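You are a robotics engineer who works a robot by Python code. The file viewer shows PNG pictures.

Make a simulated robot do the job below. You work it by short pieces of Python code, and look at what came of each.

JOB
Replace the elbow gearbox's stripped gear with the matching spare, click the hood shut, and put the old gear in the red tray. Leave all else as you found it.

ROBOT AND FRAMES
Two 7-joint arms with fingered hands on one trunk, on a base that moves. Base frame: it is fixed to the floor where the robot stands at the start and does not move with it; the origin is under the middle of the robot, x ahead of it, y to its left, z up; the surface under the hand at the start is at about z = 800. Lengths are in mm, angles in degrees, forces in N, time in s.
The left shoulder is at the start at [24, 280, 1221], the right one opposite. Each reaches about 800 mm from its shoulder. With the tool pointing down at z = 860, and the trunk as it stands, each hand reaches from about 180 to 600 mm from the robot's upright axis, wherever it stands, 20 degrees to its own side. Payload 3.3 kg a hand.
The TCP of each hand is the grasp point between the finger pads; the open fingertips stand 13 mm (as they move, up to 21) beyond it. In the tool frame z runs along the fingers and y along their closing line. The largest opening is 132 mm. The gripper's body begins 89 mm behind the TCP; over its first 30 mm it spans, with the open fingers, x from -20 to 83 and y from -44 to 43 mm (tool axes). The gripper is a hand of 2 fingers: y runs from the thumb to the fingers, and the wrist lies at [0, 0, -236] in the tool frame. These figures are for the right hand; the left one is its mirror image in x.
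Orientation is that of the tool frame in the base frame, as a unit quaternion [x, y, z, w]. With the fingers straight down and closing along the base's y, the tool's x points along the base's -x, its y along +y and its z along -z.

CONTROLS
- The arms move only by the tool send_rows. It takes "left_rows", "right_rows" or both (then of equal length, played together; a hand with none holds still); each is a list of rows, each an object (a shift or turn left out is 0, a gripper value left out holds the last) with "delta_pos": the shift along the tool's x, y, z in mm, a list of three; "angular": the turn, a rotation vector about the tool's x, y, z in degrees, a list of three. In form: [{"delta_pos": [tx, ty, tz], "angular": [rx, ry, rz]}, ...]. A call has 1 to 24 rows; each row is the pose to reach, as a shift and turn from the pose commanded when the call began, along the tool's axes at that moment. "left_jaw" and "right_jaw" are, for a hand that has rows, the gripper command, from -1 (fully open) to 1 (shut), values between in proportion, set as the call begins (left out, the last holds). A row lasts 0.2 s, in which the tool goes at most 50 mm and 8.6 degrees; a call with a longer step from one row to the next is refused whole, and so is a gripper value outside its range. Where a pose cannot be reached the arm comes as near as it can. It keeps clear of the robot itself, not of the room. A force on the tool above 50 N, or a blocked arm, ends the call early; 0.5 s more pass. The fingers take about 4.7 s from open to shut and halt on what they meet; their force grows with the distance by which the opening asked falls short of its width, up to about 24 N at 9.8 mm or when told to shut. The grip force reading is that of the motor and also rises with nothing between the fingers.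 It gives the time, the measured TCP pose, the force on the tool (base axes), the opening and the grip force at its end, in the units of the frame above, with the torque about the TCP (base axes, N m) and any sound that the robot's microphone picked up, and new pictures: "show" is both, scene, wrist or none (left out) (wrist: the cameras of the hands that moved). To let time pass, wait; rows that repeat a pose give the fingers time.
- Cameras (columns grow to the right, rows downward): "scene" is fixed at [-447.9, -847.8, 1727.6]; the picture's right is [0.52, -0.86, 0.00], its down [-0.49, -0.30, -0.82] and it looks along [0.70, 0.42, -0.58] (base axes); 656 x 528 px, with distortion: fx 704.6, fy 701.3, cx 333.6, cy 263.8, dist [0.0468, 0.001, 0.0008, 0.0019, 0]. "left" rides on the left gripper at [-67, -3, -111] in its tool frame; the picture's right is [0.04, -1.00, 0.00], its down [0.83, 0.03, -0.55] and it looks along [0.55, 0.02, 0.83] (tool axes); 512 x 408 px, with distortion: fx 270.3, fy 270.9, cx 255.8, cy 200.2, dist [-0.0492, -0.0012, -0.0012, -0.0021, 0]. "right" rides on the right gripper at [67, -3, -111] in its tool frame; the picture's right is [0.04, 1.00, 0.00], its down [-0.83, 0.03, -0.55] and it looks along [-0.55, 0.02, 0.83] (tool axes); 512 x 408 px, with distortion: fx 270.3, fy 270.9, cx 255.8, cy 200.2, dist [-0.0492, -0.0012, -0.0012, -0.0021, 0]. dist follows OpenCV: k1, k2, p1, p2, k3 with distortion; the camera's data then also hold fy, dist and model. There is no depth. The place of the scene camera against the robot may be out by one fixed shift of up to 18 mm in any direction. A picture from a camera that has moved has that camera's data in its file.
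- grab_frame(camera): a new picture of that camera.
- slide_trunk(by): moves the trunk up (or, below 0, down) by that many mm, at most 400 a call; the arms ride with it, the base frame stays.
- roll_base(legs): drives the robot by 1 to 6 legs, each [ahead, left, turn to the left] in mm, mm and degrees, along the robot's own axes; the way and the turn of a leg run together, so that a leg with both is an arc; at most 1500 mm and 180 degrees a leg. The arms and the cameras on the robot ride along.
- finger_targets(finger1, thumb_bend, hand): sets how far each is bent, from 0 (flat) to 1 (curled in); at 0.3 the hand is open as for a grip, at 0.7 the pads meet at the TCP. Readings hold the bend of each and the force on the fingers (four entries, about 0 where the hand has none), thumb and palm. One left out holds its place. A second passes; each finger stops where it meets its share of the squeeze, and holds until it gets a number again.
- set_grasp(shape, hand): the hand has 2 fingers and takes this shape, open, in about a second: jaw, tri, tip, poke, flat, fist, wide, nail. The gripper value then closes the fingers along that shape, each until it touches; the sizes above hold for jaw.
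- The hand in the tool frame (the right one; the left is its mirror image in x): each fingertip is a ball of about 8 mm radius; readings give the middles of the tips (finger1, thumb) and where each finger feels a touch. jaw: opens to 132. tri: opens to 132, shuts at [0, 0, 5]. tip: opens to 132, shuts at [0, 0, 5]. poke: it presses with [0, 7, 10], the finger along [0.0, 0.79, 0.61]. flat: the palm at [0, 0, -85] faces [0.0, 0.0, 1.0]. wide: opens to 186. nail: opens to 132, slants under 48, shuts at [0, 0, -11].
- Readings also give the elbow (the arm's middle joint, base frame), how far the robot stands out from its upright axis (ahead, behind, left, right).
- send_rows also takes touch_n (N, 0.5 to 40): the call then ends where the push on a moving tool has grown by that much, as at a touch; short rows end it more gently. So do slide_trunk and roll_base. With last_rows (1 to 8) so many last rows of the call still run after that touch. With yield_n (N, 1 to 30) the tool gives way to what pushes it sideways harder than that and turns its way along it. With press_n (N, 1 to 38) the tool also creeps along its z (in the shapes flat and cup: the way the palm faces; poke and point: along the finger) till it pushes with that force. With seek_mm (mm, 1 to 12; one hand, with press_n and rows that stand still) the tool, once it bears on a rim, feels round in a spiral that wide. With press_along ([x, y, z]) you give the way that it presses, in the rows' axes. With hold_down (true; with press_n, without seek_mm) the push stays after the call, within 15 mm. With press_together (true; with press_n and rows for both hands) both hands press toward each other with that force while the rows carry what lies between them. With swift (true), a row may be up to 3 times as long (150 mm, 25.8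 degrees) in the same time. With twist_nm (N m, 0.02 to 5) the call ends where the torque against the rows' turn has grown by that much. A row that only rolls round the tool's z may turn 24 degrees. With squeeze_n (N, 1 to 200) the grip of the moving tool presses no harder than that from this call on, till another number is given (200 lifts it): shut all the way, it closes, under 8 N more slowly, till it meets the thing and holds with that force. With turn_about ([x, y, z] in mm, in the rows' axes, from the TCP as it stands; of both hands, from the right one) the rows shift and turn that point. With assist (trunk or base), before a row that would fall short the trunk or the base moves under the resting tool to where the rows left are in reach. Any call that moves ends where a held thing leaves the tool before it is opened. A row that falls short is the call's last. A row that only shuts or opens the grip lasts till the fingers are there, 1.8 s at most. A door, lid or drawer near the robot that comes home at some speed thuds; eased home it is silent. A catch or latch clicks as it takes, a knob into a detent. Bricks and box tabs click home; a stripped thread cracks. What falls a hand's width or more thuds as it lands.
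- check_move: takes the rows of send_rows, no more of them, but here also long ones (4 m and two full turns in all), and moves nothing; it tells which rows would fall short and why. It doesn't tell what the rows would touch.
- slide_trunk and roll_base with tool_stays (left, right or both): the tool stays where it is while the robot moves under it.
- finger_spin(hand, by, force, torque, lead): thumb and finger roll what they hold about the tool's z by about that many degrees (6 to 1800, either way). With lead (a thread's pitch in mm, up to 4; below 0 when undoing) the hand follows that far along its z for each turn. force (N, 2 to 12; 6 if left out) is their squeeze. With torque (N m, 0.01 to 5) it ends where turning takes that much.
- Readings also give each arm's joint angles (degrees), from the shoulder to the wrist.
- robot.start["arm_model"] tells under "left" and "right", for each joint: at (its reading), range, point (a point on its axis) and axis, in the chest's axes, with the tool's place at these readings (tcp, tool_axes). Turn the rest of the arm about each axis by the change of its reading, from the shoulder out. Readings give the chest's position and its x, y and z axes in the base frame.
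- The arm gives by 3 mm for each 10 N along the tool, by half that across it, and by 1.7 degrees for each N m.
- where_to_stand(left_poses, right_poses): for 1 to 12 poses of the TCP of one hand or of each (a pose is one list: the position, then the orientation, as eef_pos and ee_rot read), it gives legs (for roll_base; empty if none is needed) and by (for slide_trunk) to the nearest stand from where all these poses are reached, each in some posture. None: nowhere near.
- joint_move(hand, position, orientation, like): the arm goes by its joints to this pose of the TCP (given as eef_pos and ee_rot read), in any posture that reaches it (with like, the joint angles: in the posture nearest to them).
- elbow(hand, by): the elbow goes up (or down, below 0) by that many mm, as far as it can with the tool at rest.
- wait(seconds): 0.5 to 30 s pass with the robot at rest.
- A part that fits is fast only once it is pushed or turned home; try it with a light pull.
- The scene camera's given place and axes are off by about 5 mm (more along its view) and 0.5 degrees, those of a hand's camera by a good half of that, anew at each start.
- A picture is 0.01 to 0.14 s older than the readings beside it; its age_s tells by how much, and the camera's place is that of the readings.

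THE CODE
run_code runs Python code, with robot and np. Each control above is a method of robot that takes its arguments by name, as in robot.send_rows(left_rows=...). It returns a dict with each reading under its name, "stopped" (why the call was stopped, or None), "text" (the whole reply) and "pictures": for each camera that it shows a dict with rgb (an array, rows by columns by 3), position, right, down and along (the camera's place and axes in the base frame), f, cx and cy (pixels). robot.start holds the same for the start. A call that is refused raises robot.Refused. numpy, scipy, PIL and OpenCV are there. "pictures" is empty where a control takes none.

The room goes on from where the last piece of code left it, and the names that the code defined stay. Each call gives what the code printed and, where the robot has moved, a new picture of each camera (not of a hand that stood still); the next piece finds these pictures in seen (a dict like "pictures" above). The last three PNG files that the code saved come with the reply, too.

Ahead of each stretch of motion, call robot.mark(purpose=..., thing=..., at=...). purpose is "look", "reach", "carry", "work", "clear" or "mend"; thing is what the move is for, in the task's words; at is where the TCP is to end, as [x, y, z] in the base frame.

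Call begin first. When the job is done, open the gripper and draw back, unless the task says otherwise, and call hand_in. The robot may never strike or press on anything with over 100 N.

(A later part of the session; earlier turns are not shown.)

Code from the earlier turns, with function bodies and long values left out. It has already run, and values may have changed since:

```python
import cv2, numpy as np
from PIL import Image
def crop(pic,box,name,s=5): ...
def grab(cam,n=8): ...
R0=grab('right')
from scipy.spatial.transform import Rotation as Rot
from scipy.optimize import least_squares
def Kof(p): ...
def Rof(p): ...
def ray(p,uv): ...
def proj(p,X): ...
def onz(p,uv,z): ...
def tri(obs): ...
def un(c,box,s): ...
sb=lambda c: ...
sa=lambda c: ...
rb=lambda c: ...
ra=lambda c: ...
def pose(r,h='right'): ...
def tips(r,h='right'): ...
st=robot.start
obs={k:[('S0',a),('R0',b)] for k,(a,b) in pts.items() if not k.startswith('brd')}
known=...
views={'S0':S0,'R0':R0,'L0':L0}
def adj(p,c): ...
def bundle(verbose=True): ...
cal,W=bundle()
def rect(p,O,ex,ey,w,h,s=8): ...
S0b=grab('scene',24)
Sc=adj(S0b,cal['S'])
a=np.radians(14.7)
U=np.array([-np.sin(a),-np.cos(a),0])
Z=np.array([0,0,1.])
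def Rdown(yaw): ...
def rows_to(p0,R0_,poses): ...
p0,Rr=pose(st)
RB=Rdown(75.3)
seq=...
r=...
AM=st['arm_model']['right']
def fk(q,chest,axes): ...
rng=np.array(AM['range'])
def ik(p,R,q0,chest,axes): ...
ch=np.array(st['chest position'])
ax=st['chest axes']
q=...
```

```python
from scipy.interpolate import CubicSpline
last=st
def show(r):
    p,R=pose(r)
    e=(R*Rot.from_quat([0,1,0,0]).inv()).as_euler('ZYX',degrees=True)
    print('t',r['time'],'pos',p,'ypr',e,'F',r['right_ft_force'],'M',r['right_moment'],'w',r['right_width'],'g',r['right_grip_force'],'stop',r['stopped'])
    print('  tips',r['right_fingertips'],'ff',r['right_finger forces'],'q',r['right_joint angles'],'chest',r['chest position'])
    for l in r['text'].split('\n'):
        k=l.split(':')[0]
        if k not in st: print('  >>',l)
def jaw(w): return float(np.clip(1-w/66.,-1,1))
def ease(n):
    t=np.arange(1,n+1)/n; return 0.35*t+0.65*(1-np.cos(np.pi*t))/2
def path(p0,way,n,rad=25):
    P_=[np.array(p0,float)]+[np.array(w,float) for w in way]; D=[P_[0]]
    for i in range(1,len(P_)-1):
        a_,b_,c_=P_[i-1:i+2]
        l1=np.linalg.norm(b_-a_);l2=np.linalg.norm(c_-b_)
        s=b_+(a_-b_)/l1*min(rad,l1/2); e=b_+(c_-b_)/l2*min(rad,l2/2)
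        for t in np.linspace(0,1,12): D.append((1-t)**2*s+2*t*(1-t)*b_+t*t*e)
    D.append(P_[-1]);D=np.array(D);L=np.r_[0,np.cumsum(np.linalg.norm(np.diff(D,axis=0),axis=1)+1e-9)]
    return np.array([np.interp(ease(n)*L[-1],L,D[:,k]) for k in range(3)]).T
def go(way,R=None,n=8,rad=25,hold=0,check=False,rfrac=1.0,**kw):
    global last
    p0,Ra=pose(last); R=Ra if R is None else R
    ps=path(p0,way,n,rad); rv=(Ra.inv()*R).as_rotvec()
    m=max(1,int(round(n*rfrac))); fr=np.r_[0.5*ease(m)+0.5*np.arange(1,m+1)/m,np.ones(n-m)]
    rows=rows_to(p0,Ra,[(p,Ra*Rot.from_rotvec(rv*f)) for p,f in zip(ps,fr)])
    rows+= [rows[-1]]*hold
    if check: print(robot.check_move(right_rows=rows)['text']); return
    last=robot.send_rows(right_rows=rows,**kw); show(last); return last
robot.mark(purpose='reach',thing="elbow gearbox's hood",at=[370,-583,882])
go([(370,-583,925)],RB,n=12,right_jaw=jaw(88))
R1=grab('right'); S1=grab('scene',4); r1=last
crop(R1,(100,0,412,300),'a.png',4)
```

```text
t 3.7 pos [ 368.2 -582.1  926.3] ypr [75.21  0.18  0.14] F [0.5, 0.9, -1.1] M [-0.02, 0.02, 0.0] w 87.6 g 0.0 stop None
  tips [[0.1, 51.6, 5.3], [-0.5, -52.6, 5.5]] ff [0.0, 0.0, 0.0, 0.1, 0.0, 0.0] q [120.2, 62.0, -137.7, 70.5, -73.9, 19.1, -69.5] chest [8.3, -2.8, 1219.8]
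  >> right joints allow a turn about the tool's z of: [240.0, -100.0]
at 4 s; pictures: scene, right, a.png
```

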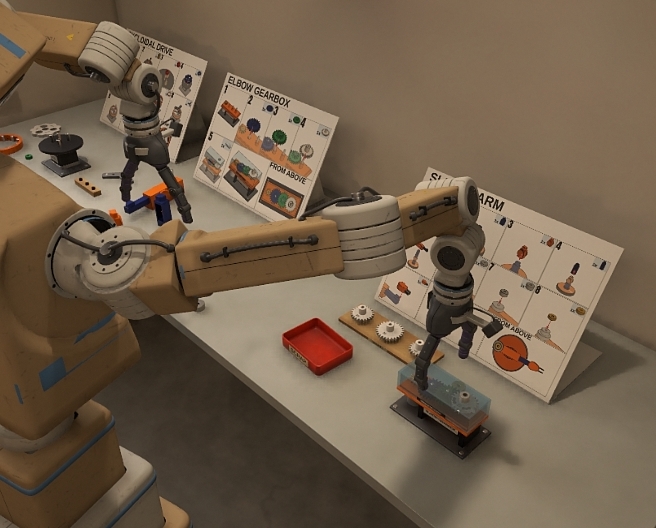

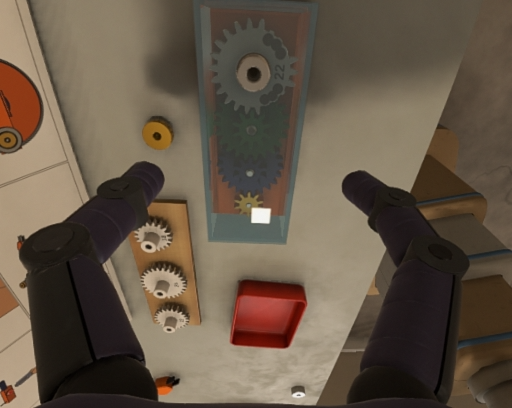

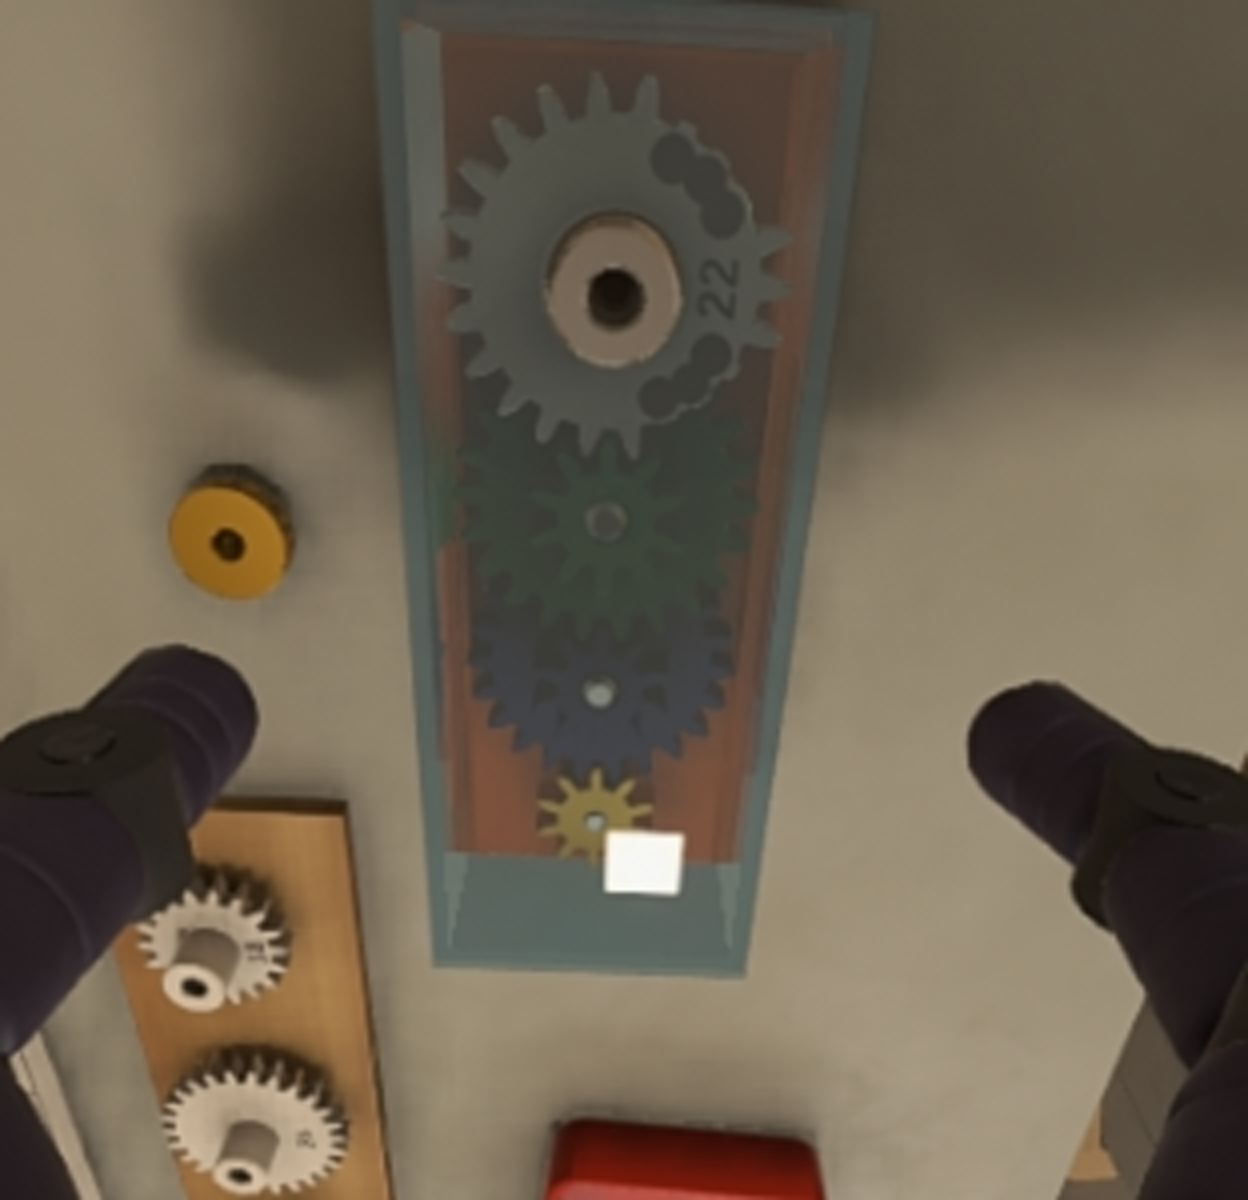

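```python
views['R1']=R1
f=lambda c:un(c,(100,0),4)
for k,c in {'hub':(616,297),'hood_fl':(434,966),'hood_nl':(745,977),'blue':(599,693),'green':(606,521),'pin':(595,822),'brass':(228,543),'s18':(193,987),'s26':(239,1175)}.items():
    obs[k].append(('R1',f(c)))
obs['hood_nr']=[('S0',sb((805,668))),('R1',f((873,13)))]
obs['spacer'].append(('R1',(298,393.5)))
cal,W=bundle()
print(proj(adj(R1,cal['R']),tips(r1)),f((1025,742)),f((200,708)))
crop(S1,(185,65,345,235),'a.png',7)
crop(R1,(140,295,210,345),'b.png',12)
crop(S1,(385,270,515,460),'c.png',6)
```

```text
{'S': array([ 4.28, -1.66, -9.16,  0.24, -0.43, -0.15]), 'R': array([-0.4 , -0.57,  3.98,  0.28, -0.07,  0.13]), 'L': array([ 0.88, -1.77, -2.01, -0.2 , -0.05, -0.06])} 0.45369013414620285
hub [ 359.66 -625.28  892.94]
base_nl [ 353.43 -496.23  799.44]
base_nr [ 312.55 -650.72  801.64]
scr_nl [ 357.84 -505.53  803.52]
scr_nr [ 320.48 -644.45  804.1 ]
or_nl [ 361.42 -502.98  846.9 ]
or_nr [ 323.85 -647.7   848.81]
hood_fl [ 418.08 -519.49  884.12]
hood_nl [ 361.81 -503.94  883.69]
blue [ 376.64 -562.05  871.37]
green [ 368.26 -593.56  878.99]
pin [ 385.14 -530.4   862.57]
brass [ 455.82 -583.71  810.21]
s18 [ 500.91 -484.06  834.68]
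s26 [ 520.39 -411.66  834.54]
s22 [ 539.17 -339.22  835.48]
spacer [401.53 -21.13 808.33]
tray_nl [ 394.17 -242.83  825.66]
tray_nr [ 355.65 -346.6   822.4 ]
tray_fr [ 431.37 -375.85  827.41]
tray_fl [ 472.54 -269.69  822.89]
hood_nr [ 323.91 -648.    882.66]
[[359.86 185.59]
 [146.97 177.85]] (355.875, 185.125) (149.625, 176.625)
at 4 s; pictures: a.png, b.png, c.png
```

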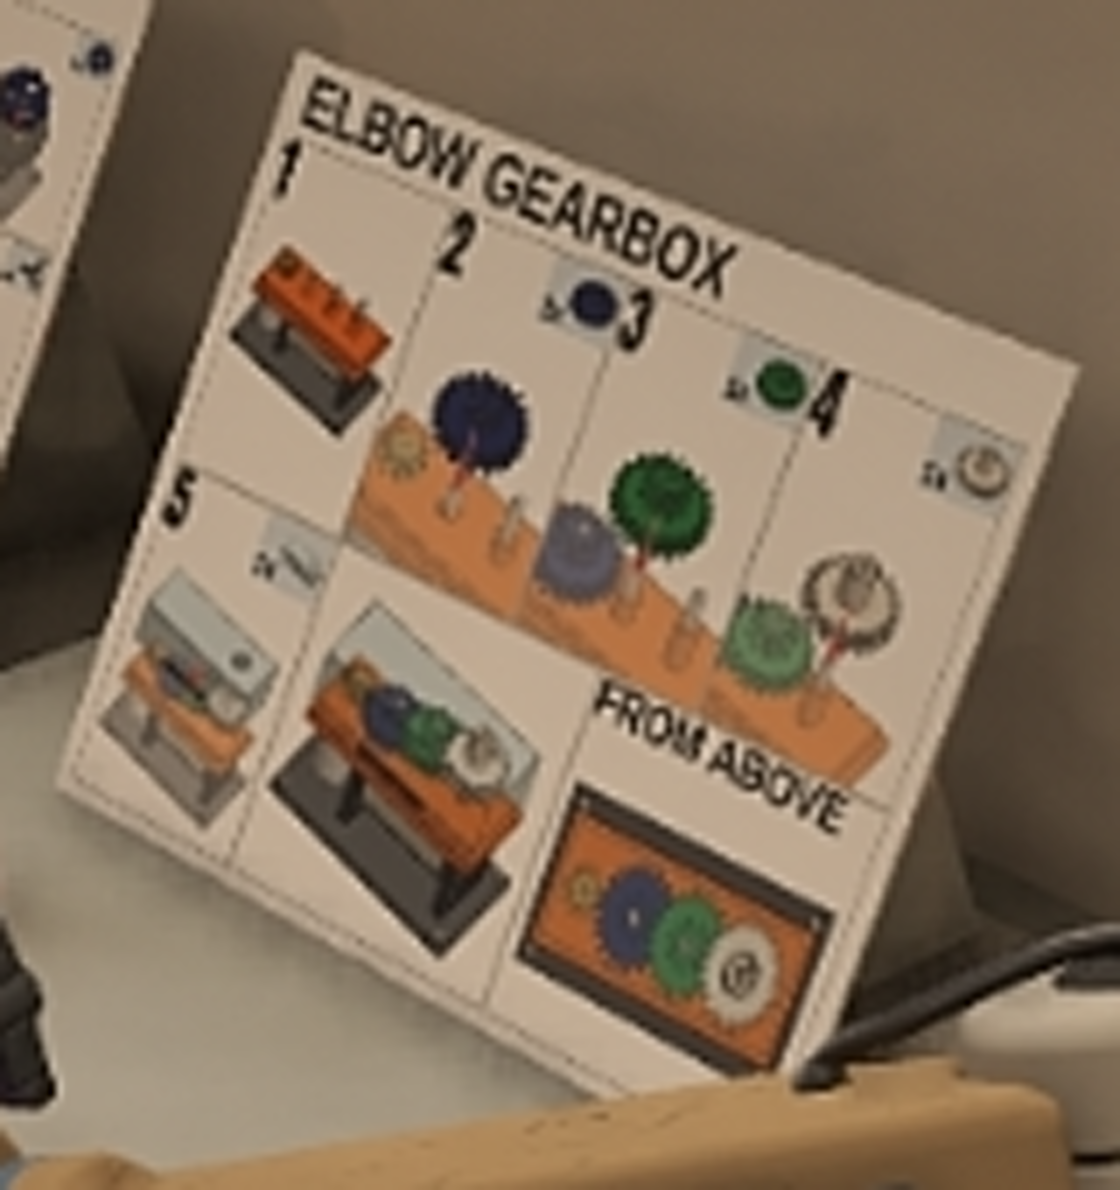

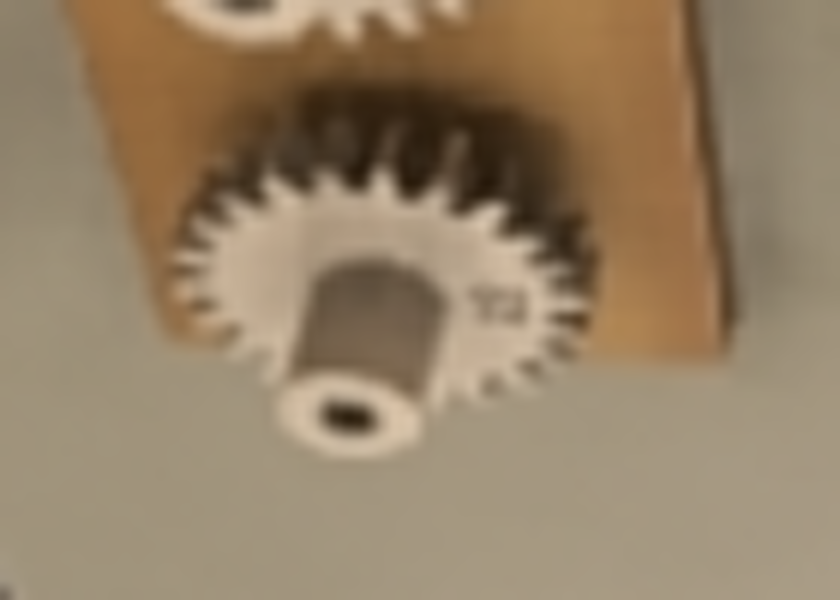

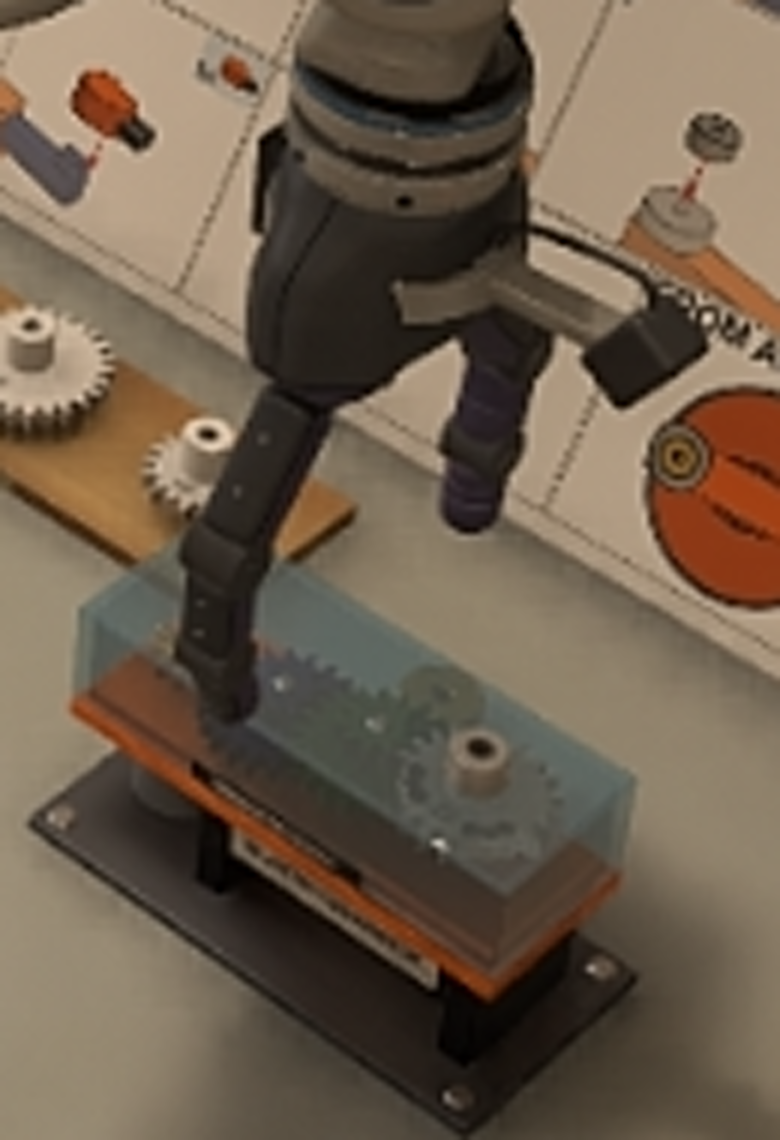

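```python
obs['s22'].append(('R1',un((349,417),(140,295),12)))
RB=Rdown(75.15)
robot.mark(purpose='reach',thing="elbow gearbox's hood",at=[371,-583.7,876])
go([(371,-583.7,876)],RB,n=6,right_jaw=jaw(72))
R2=grab('right'); r2=last
crop(R2,(100,0,412,300),'a.png',4)
```

```text
t 5.3 pos [ 371.  -584.8  878.9] ypr [75.46 -0.09 -0.07] F [-0.5, 0.8, 0.8] M [0.01, -0.01, 0.02] w 71.1 g 0.1 stop None
  tips [[0.0, 44.5, 4.5], [0.4, -44.3, 5.6]] ff [0.1, 0.0, 0.0, 0.0, 0.0, 0.1] q [108.1, 62.2, -132.0, 67.0, -67.6, 17.4, -69.9] chest [8.7, -5.0, 1219.9]
  >> right joints allow a turn about the tool's z of: [250.0, -100.0]
at 5 s; pictures: scene, right, a.png
```

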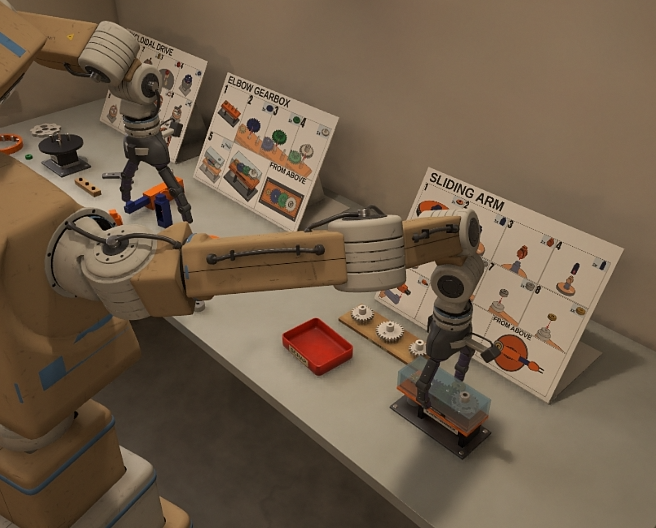

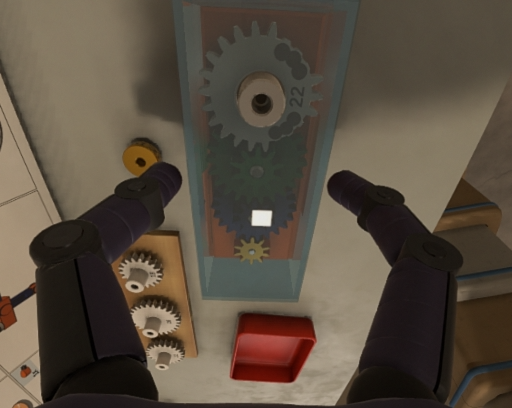

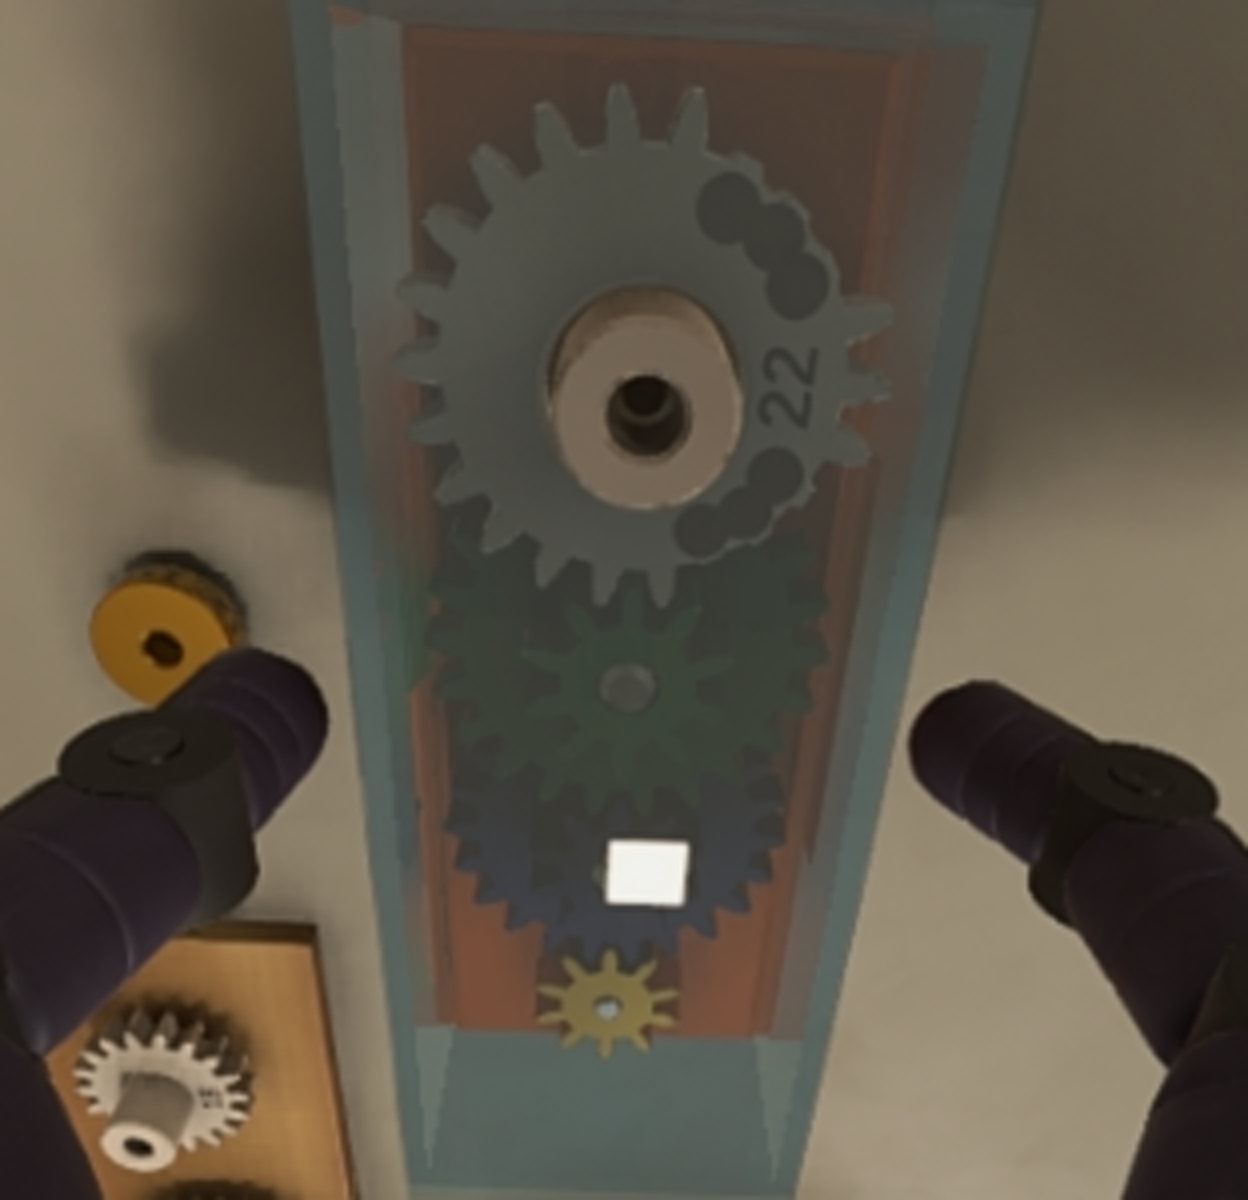

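```python
views['R2']=R2
for k,c in {'hub':(649,418),'hood_fl':(410,1190),'hood_nl':(793,1204),'green':(628,688),'pin':(608,1008),'brass':(160,651),'s18':(138,1146)}.items():
    obs[k].append(('R2',f(c)))
obs['s26'].append(('R2',(150.3,333)));obs['s22'].append(('R2',(162.3,366.5)))
known=[k for k in known if k[0]!='R0']
views['S1']=S1
known+=[('S1',un((232,697),(385,270),6),tips(r1)[0]),('S1',un((470,505),(385,270),6),tips(r1)[1])]
cal,W=bundle()
print(proj(adj(R2,cal['R']),tips(r2)),f((968,740)),f((270,710)))
print(robot.check_move(right_rows=[{'delta_pos':[0,0,0]}])['text'],tips(r2))
```

```text
{'S': array([  7.39,  -1.24, -11.4 ,   0.21,  -0.27,  -0.27]), 'R': array([-0.82, -0.4 ,  2.63,  0.3 , -0.27, -0.03]), 'L': array([ 0.09, -1.6 , -1.74, -0.17, -0.02,  0.02])} 0.6000449025613257
hub [ 359.22 -625.41  892.46]
base_nl [ 353.03 -495.54  799.  ]
base_nr [ 311.97 -650.32  800.98]
scr_nl [ 357.43 -504.87  803.1 ]
scr_nr [ 319.93 -644.09  803.44]
or_nl [ 361.02 -502.51  846.61]
or_nr [ 323.27 -647.46  848.32]
hood_fl [ 417.99 -519.31  883.5 ]
hood_nl [ 361.36 -503.51  883.78]
blue [ 376.33 -561.79  871.15]
green [ 367.86 -593.48  878.61]
pin [ 384.79 -530.02  862.33]
brass [ 455.92 -583.45  809.58]
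s18 [ 501.21 -483.45  833.93]
s26 [ 520.52 -410.71  834.15]
s22 [ 539.92 -337.63  834.2 ]
spacer [401.12 -19.75 809.41]
tray_nl [ 394.03 -241.1   825.9 ]
tray_nr [ 355.34 -345.3   822.14]
tray_fr [ 431.61 -374.7   826.73]
tray_fl [ 473.54 -267.46  821.74]
hood_nr [ 323.26 -648.47  882.63]
[[345.27 187.42]
 [161.52 179.78]] (341.625, 184.625) (167.125, 177.125)
every row is in reach
right fingertips at the last pose, as now bent (base frame): [[328.0, -573.0, 873.0], [413.0, -595.0, 873.0]] [[ 327.93 -573.62  874.35]
 [ 413.79 -596.3   873.35]]
at 5 s; pictures: scene
```

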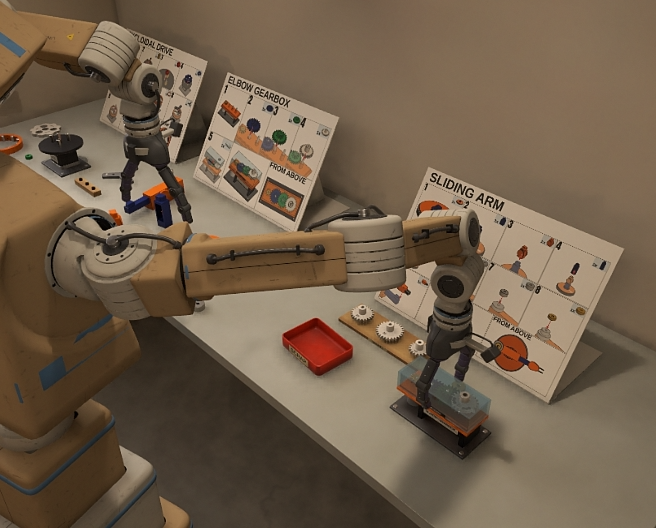

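```python
last=robot.send_rows(right_rows=[{'delta_pos':[0,0,2.5]}]*6,right_jaw=1.0); show(last)
R3=grab('right'); r3=last
crop(R3,(100,0,412,320),'a.png',4)
```

```text
t 6.6 pos [ 371.5 -584.4  875.4] ypr [75.3  -0.09 -0.07] F [-0.1, -0.2, 0.3] M [0.03, 0.05, -0.01] w 52.5 g 24.3 stop None
  tips [[-0.2, 35.2, 4.3], [-0.2, -32.8, 3.6]] ff [22.6, 0.0, 0.1, 0.1, 22.8, 0.1] q [107.3, 61.9, -132.0, 66.4, -67.0, 17.6, -69.9] chest [8.8, -5.1, 1219.9]
  >> left_mean force: [-0.16, -0.12, -0.11]
  >> right_mean force: [0.11, 0.17, -0.01]
  >> right_touch: [[0.1, 31.8, 4.4], [0.0, -28.1, 4.4]]
  >> right joints allow a turn about the tool's z of: [250.0, -100.0]
at 7 s; pictures: scene, right, a.png
```

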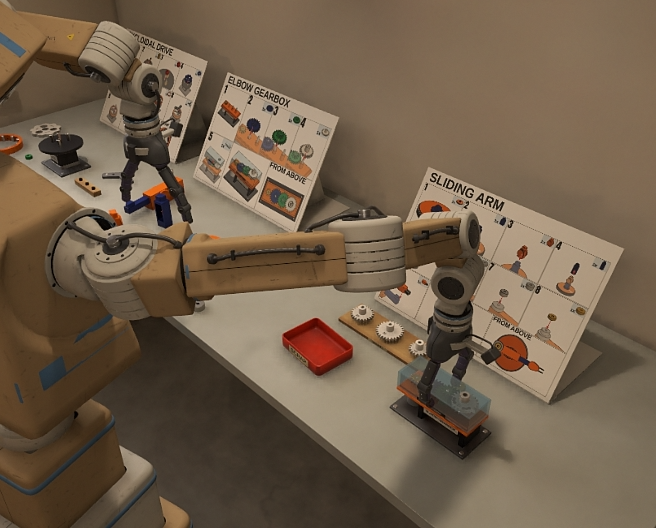

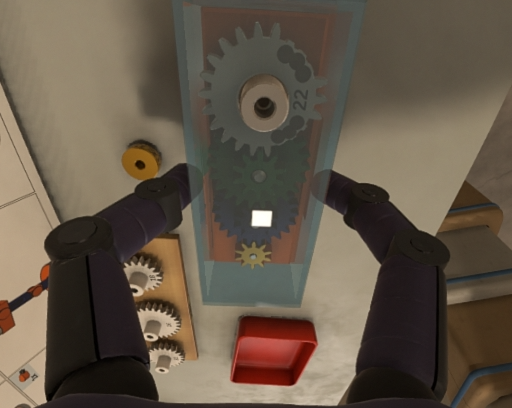

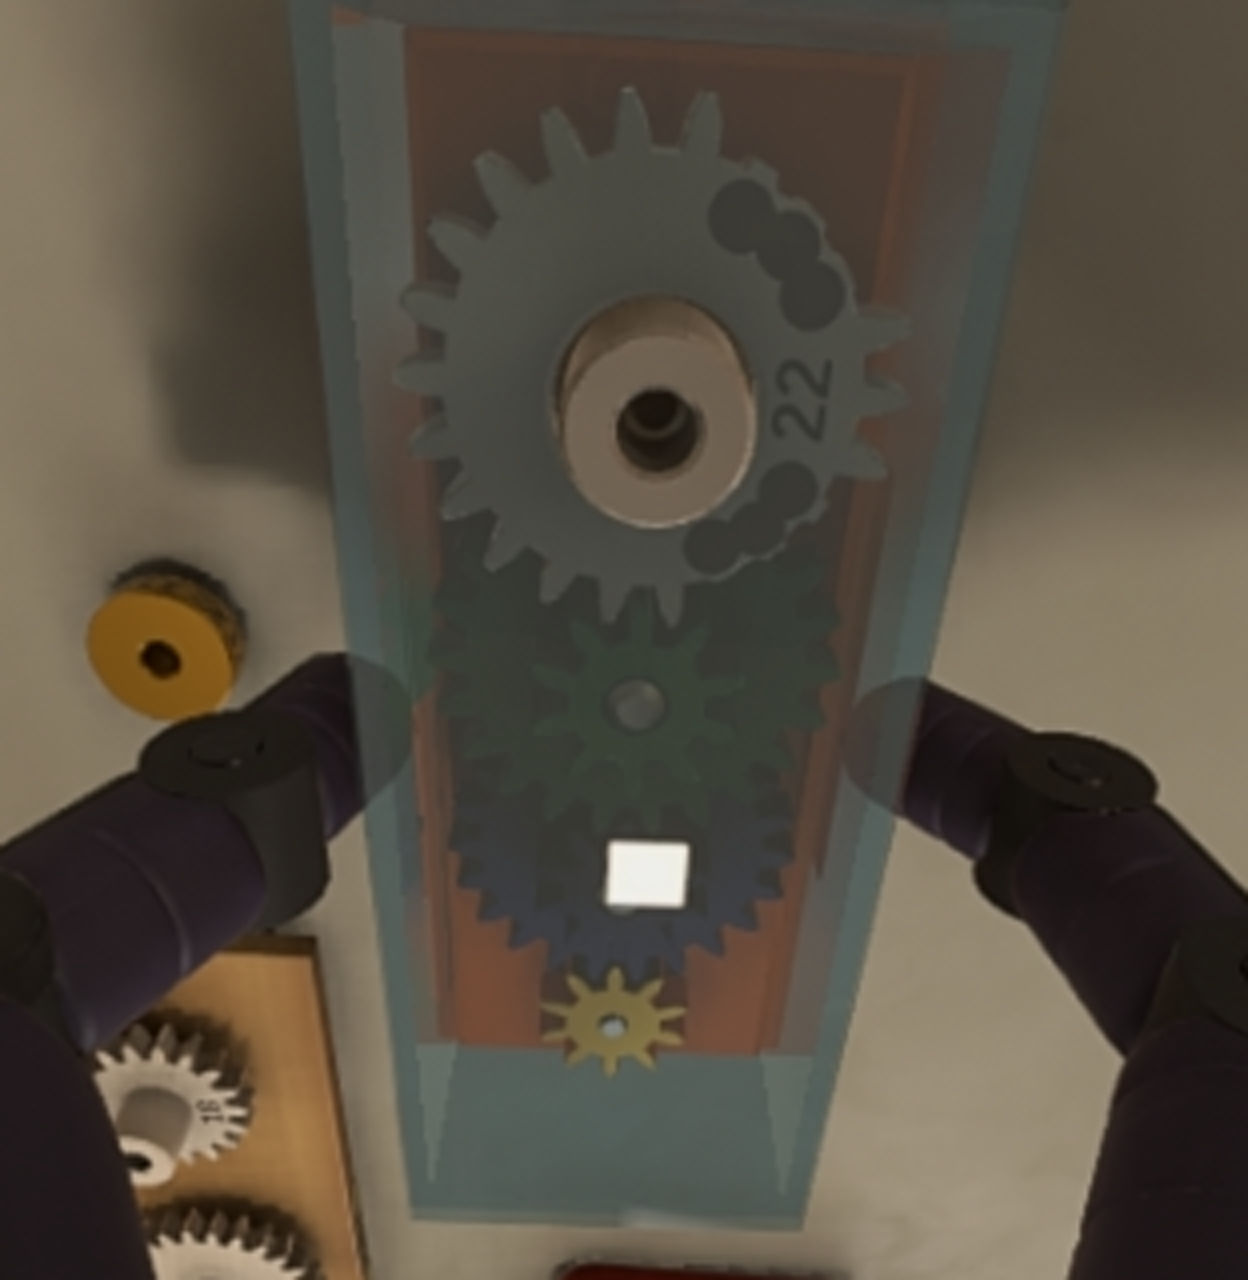

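```python
robot.mark(purpose='work',thing="elbow gearbox's hood",at=[371,-584,898])
last=robot.send_rows(right_rows=[{'delta_pos':[0,0,-z]} for z in (2,4.5,7,10,14,18,22)],touch_n=32); show(last)
R4=grab('right',4); S4=grab('scene',4); r4=last
crop(R4,(100,0,412,320),'a.png',3)
crop(S4,(380,330,510,465),'b.png',7)
```

```text
t 8.4 pos [ 371.6 -583.8  898.1] ypr [75.46 -0.09 -0.07] F [0.2, -0.9, -0.4] M [0.02, -0.02, -0.03] w 52.5 g 24.3 stop None
  tips [[-0.2, 35.2, 4.3], [-0.2, -32.8, 3.6]] ff [23.0, 0.0, 0.1, 0.0, 23.0, 0.0] q [111.4, 62.5, -131.8, 67.4, -71.1, 17.3, -70.8] chest [8.7, -5.0, 1219.9]
  >> right_touch: [[-0.3, 30.8, 5.4], [0.5, -28.1, 4.4]]
  >> right joints allow a turn about the tool's z of: [250.0, -100.0]
  >> heard: pop
at 8 s; pictures: scene, right, a.png, b.png
```

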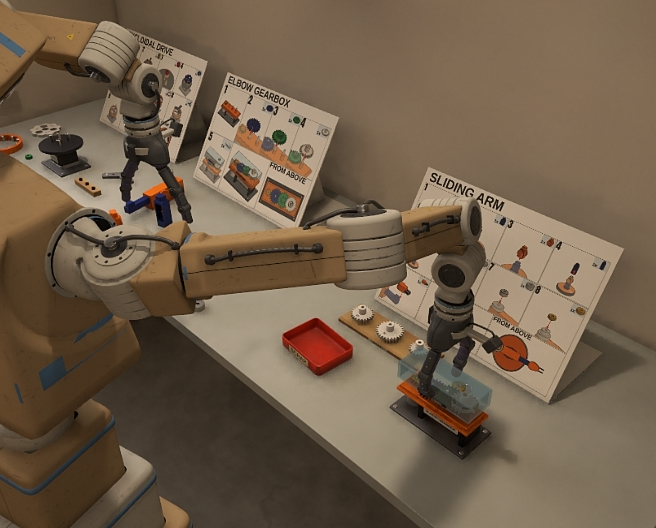

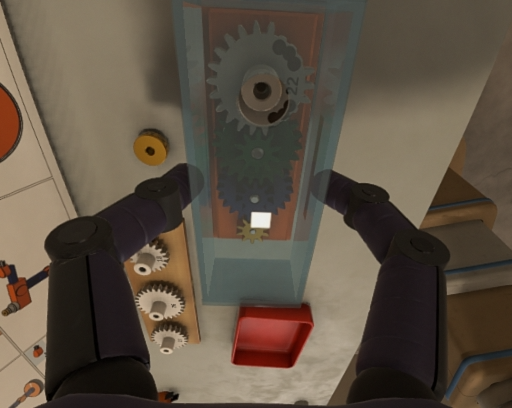

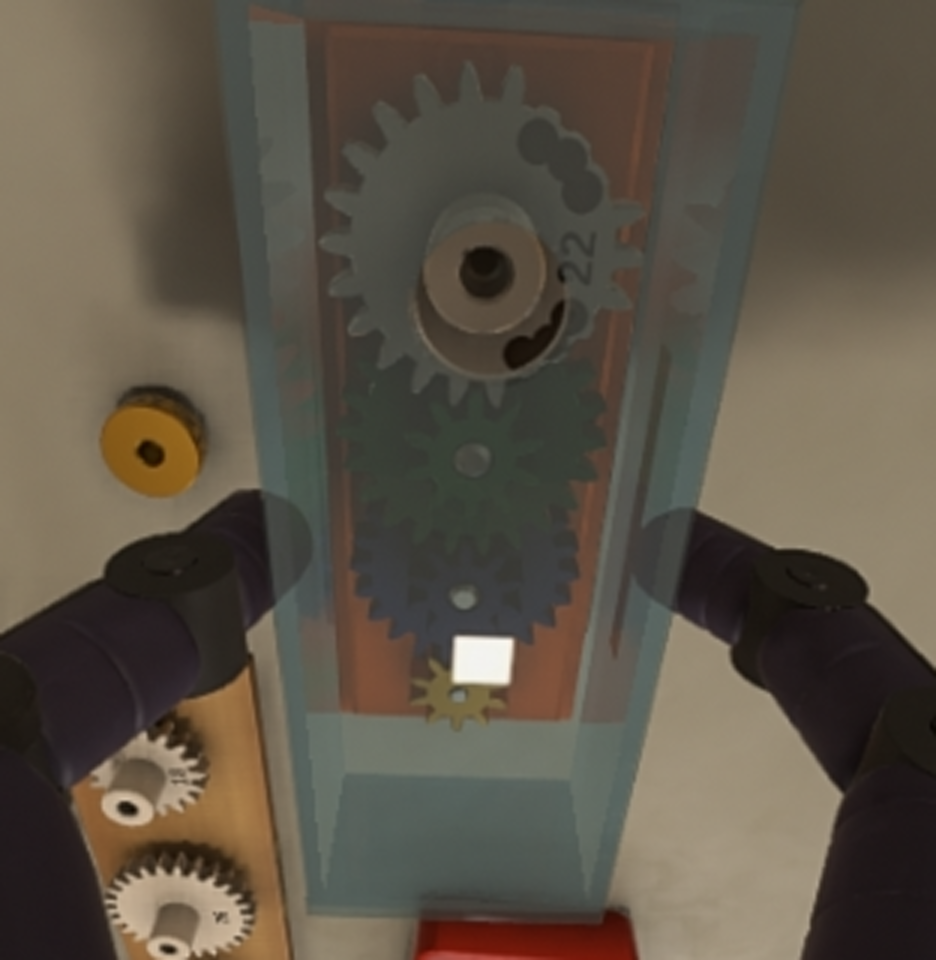

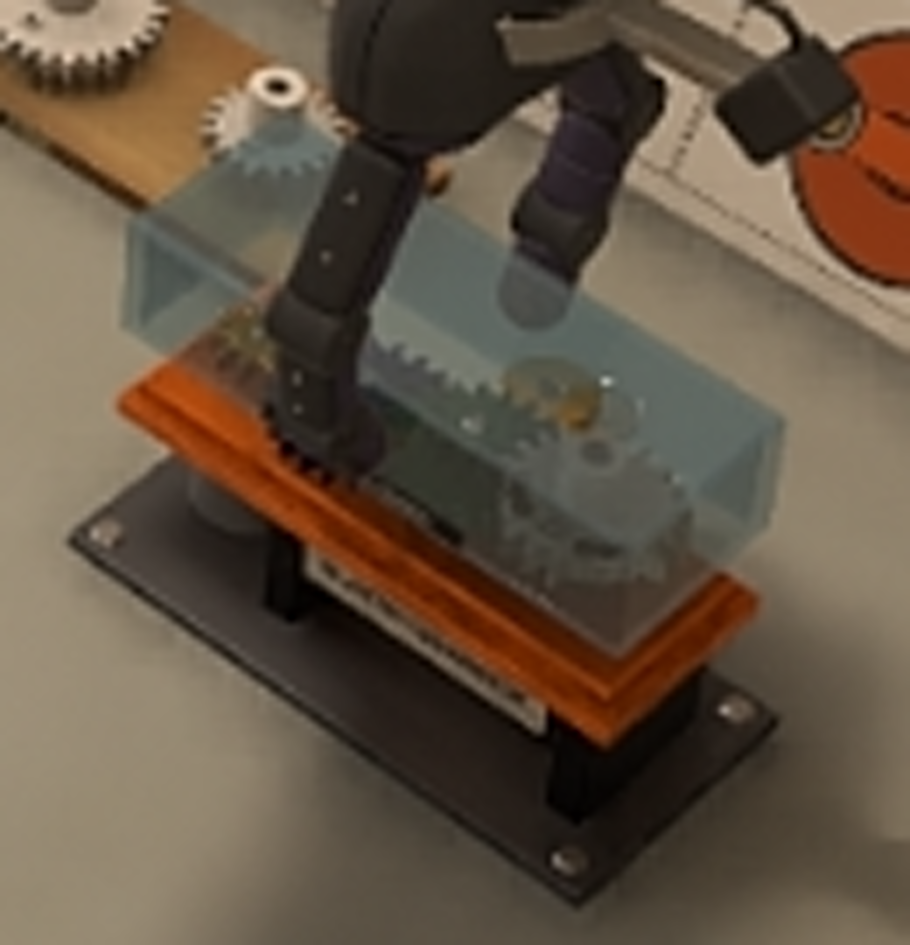

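```python
robot.mark(purpose='carry',thing="elbow gearbox's hood",at=[303,-437,826])
go([(371.6,-583.8,936),(303,-437,925),(303,-437,838)],n=14,rad=40)
R5=grab('right',4); S5=grab('scene',4); r5=last
crop(S5,(270,320,500,470),'b.png',5)
```

```text
t 11.7 pos [ 302.3 -437.3  836.8] ypr [75.3  0.   0. ] F [0.2, 0.1, -1.5] M [-0.02, 0.0, 0.01] w 52.4 g 23.9 stop None
  tips [[-0.2, 35.2, 4.3], [-0.2, -32.8, 3.6]] ff [23.0, 0.0, 0.1, 0.1, 23.0, 0.1] q [102.2, 68.3, -124.9, 111.9, -65.5, -5.3, -34.0] chest [8.5, -4.6, 1219.9]
  >> right_touch: [[0.3, 30.8, 5.5], [0.1, -27.8, 4.6]]
  >> right joints allow a turn about the tool's z of: [210.0, -140.0]
at 12 s; pictures: scene, right, b.png
```

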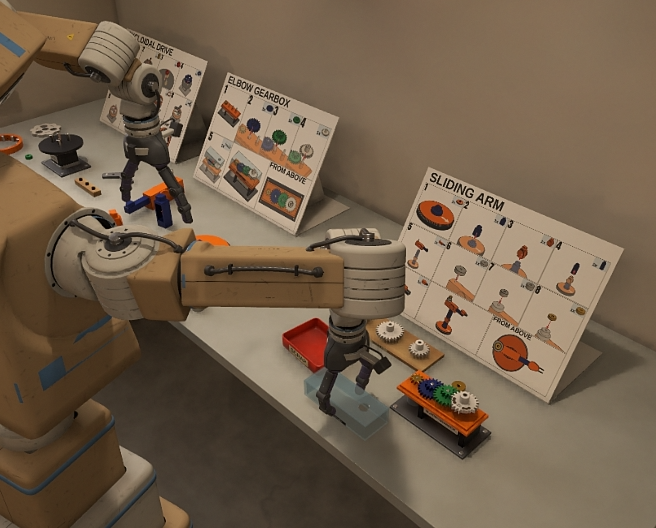

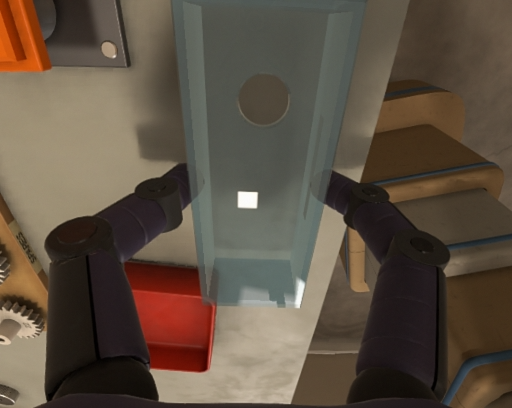

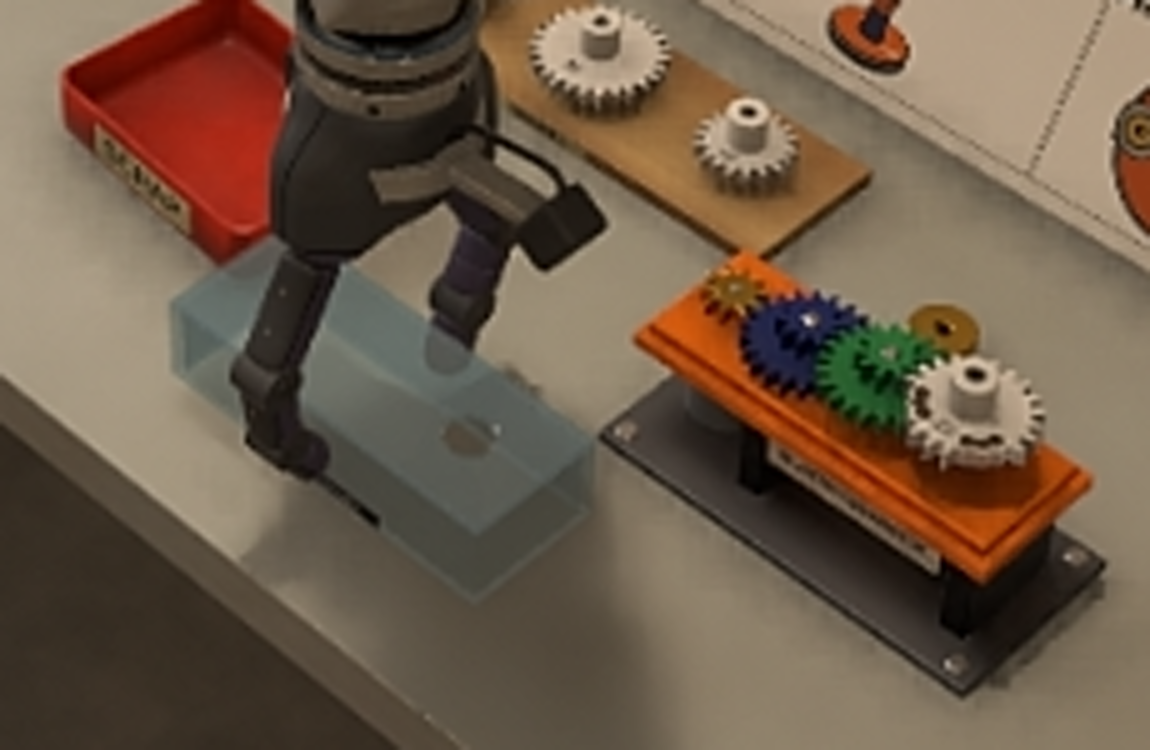

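```python
last=robot.send_rows(right_rows=[{'delta_pos':[0,0,z]} for z in (3,6,8,9.5,11,12.5,14,15.5,17,18.5,20)],touch_n=3); show(last)
R6=grab('right',6); r6=last
crop(R6,(100,0,412,320),'a.png',3)
```

```text
t 13.7 pos [ 302.4 -436.   824.5] ypr [75.3  -0.09 -0.07] F [-0.5, -0.3, 0.1] M [0.01, 0.0, 0.0] w 52.4 g 24.1 stop stopped in row 8 (right hand): the force on the tool changed by as much as was asked; the commanded pose now lies on the row's line, as far along as the tool got
  tips [[-0.2, 35.2, 4.3], [-0.2, -32.8, 3.6]] ff [23.3, 0.0, 0.0, 0.1, 23.2, 0.0] q [99.8, 67.6, -125.2, 110.5, -63.2, -6.2, -34.8] chest [8.3, -4.6, 1219.9]
  >> right_touch: [[-0.4, 31.2, 5.9], [0.4, -27.4, 4.4]]
  >> right joints allow a turn about the tool's z of: [210.0, -140.0]
  >> stopped in row 8 (right hand): the force on the tool changed by as much as was asked; the commanded pose now lies on the row's line, as far along as the tool got
at 14 s; pictures: scene, right, a.png
```

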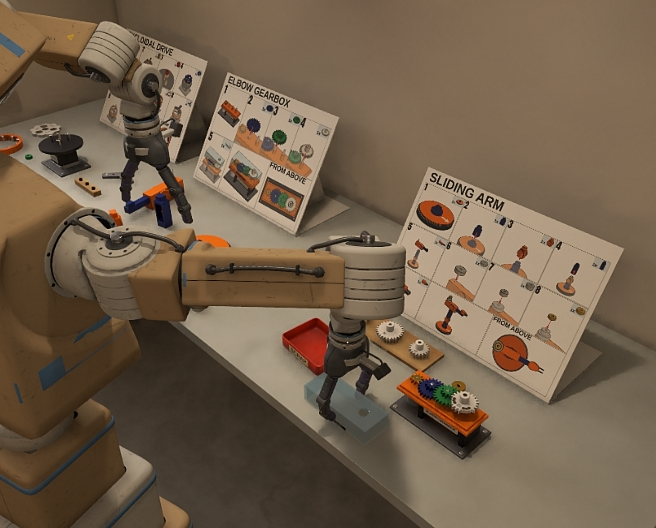

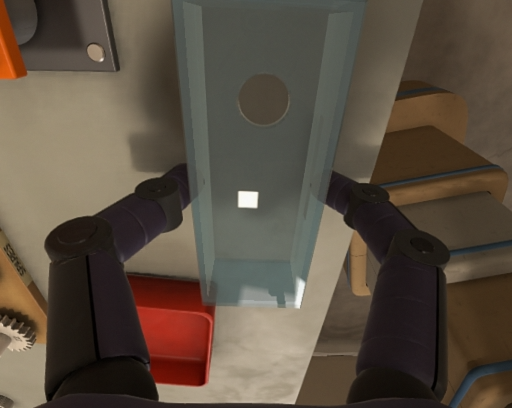

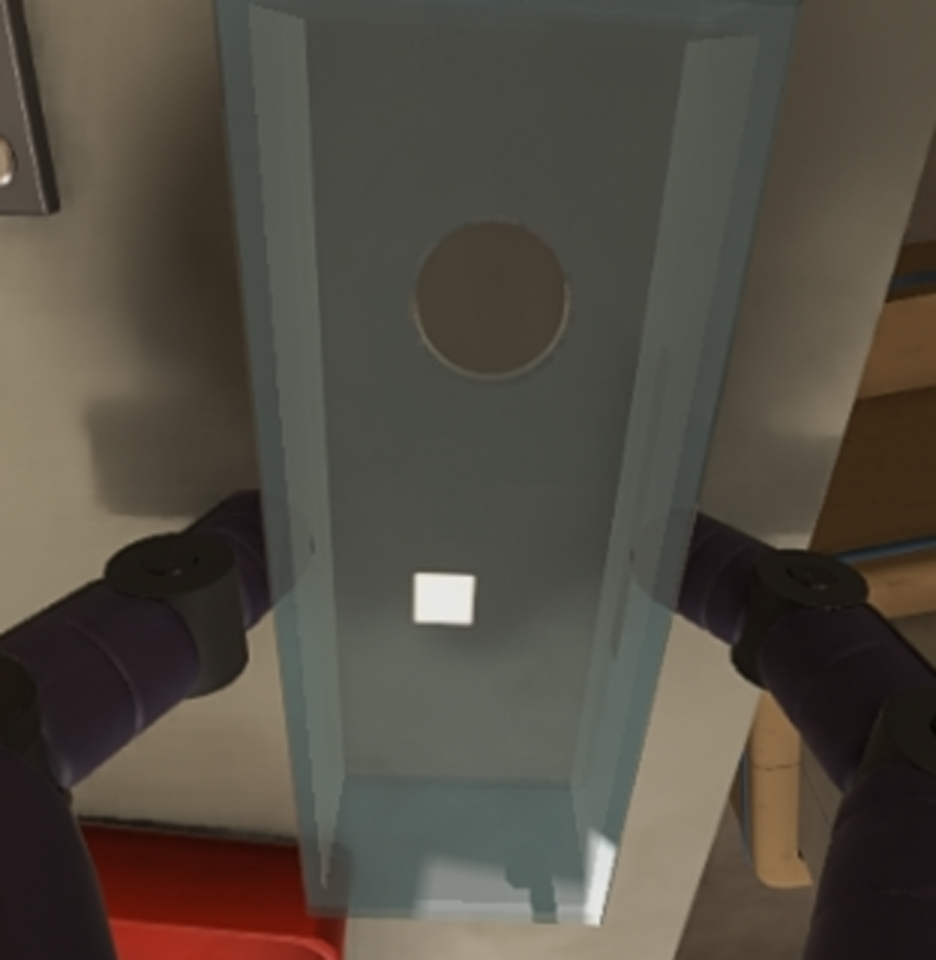

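```python
views.update(R3=R3,R4=R4,R5=R5,R6=R6)
g3=lambda c:un(c,(100,0),3)
for k,c in {'hub':(658,431),'hood_fl':(412,1219),'hood_nl':(803,1231),'green':(636,705),'pin':(613,1026),'brass':(159,659)}.items(): obs[k].append(('R3',f(c)))
for k,c in {'hub':(486,274),'green':(472,460),'blue':(463,597),'pin':(458,696),'brass':(150,454),'s18':(127,808),'s26':(168,949)}.items(): obs[k].append(('R4',g3(c)))
def blob(p,uv,r=4,dark=True):
    g=p['rgb'].astype(float).mean(2); u0,v0=uv
    for it in range(4):
        yy,xx=np.mgrid[:g.shape[0],:g.shape[1]]; m=((xx-u0)**2+(yy-v0)**2)<=r*r
        lo,hi=np.percentile(g[m],[3,90]); w=np.clip(((hi-g)/(hi-lo) if dark else (g-lo)/(hi-lo))-0.3,0,0.4)*m
        u0,v0=(w*xx).sum()/w.sum(),(w*yy).sum()/w.sum()
    return (u0,v0)
obs['scr_nl']+=[('R5',blob(R5,(109.5,49),12,False)),('R6',blob(R6,(96,52),13,False))]
obs['s22']=[o for o in obs['s22'] if o[0]!='R2']+[('R2',blob(R2,(162.3,366.5),2.6)),('R4',blob(R4,(165,349.5),2.6))]
print(obs['s22'],obs['scr_nl'])
cal,W=bundle()
def A(p): return adj(p,cal['R'] if p['f']<400 else cal['S'])
for nm,o in {'toothA':[(R1,f((597,72))),(R2,f((618,84))),(R3,f((628,88))),(R4,g3((470,61)))],
 'tooth22':[(R1,f((790,287))),(R2,f((891,385))),(R3,f((908,398))),(R4,g3((643,257))),(R0,rb((89,198)))],
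 'num':[(R1,f((718,288))),(R2,f((788,386))),(R3,f((802,399))),(R0,rb((93,264)))]}.items():
    X,e=tri([(A(p),uv) for p,uv in o]); print(nm,X,e,np.linalg.norm((X-W['hub'])[:2]))
```

```text
[('S0', (362.0, 306.4)), ('R0', (305.1428571428571, 213.14285714285714)), ('R1', (168.625, 329.2916666666667)), ('R2', (np.float64(161.6250214534541), np.float64(366.62641766744133))), ('R4', (np.float64(165.8218371783691), np.float64(350.4959837310127)))] [('S0', (394.55555555555554, 405.6666666666667)), ('R0', (173.6, 58.2)), ('R5', (np.float64(108.66231431138264), np.float64(49.71785541972419))), ('R6', (np.float64(95.38804983756216), np.float64(52.569435552681036)))]
{'S': array([ 8.36, -1.3 , -9.34,  0.21, -0.24, -0.23]), 'R': array([-1.36, -0.77,  3.12,  0.39, -0.32,  0.04]), 'L': array([ 0.69, -1.39, -1.82, -0.15, -0.1 ,  0.02])} 1.1479137472134628
hub [ 359.91 -625.02  892.9 ]
base_nl [ 353.54 -495.75  799.42]
base_nr [ 312.83 -650.23  801.22]
scr_nl [ 357.95 -505.31  803.43]
scr_nr [ 320.75 -643.99  803.68]
or_nl [ 361.44 -502.69  847.  ]
or_nr [ 324.03 -647.33  848.51]
hood_fl [ 418.01 -519.3   884.08]
hood_nl [ 361.74 -503.75  884.05]
blue [ 377.07 -561.82  871.55]
green [ 368.38 -593.37  878.92]
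pin [ 385.2  -530.14  862.5 ]
brass [ 455.93 -583.17  809.97]
s18 [ 501.13 -483.5   834.41]
s26 [ 520.37 -410.93  834.59]
s22 [ 539.8  -338.03  834.77]
spacer [400.81 -20.77 810.13]
tray_nl [ 393.95 -242.04  826.44]
tray_nr [ 355.58 -346.    822.67]
tray_fr [ 431.63 -375.18  827.32]
tray_fl [ 473.31 -268.17  822.34]
hood_nr [ 324.   -648.42  882.82]
toothA [ 357.2  -648.72  891.91] [0.4, 0.8, 0.5, 0.7] 23.851680811008013
tooth22 [ 336.94 -619.19  877.12] [0.5, 0.7, 0.5, 0.9, 0.4] 23.700050272987404
num [ 346.68 -621.59  878.42] [0.2, 0.5, 0.6, 0.1] 13.667903339427577
at 14 s; pictures: none, as the robot has not moved
```

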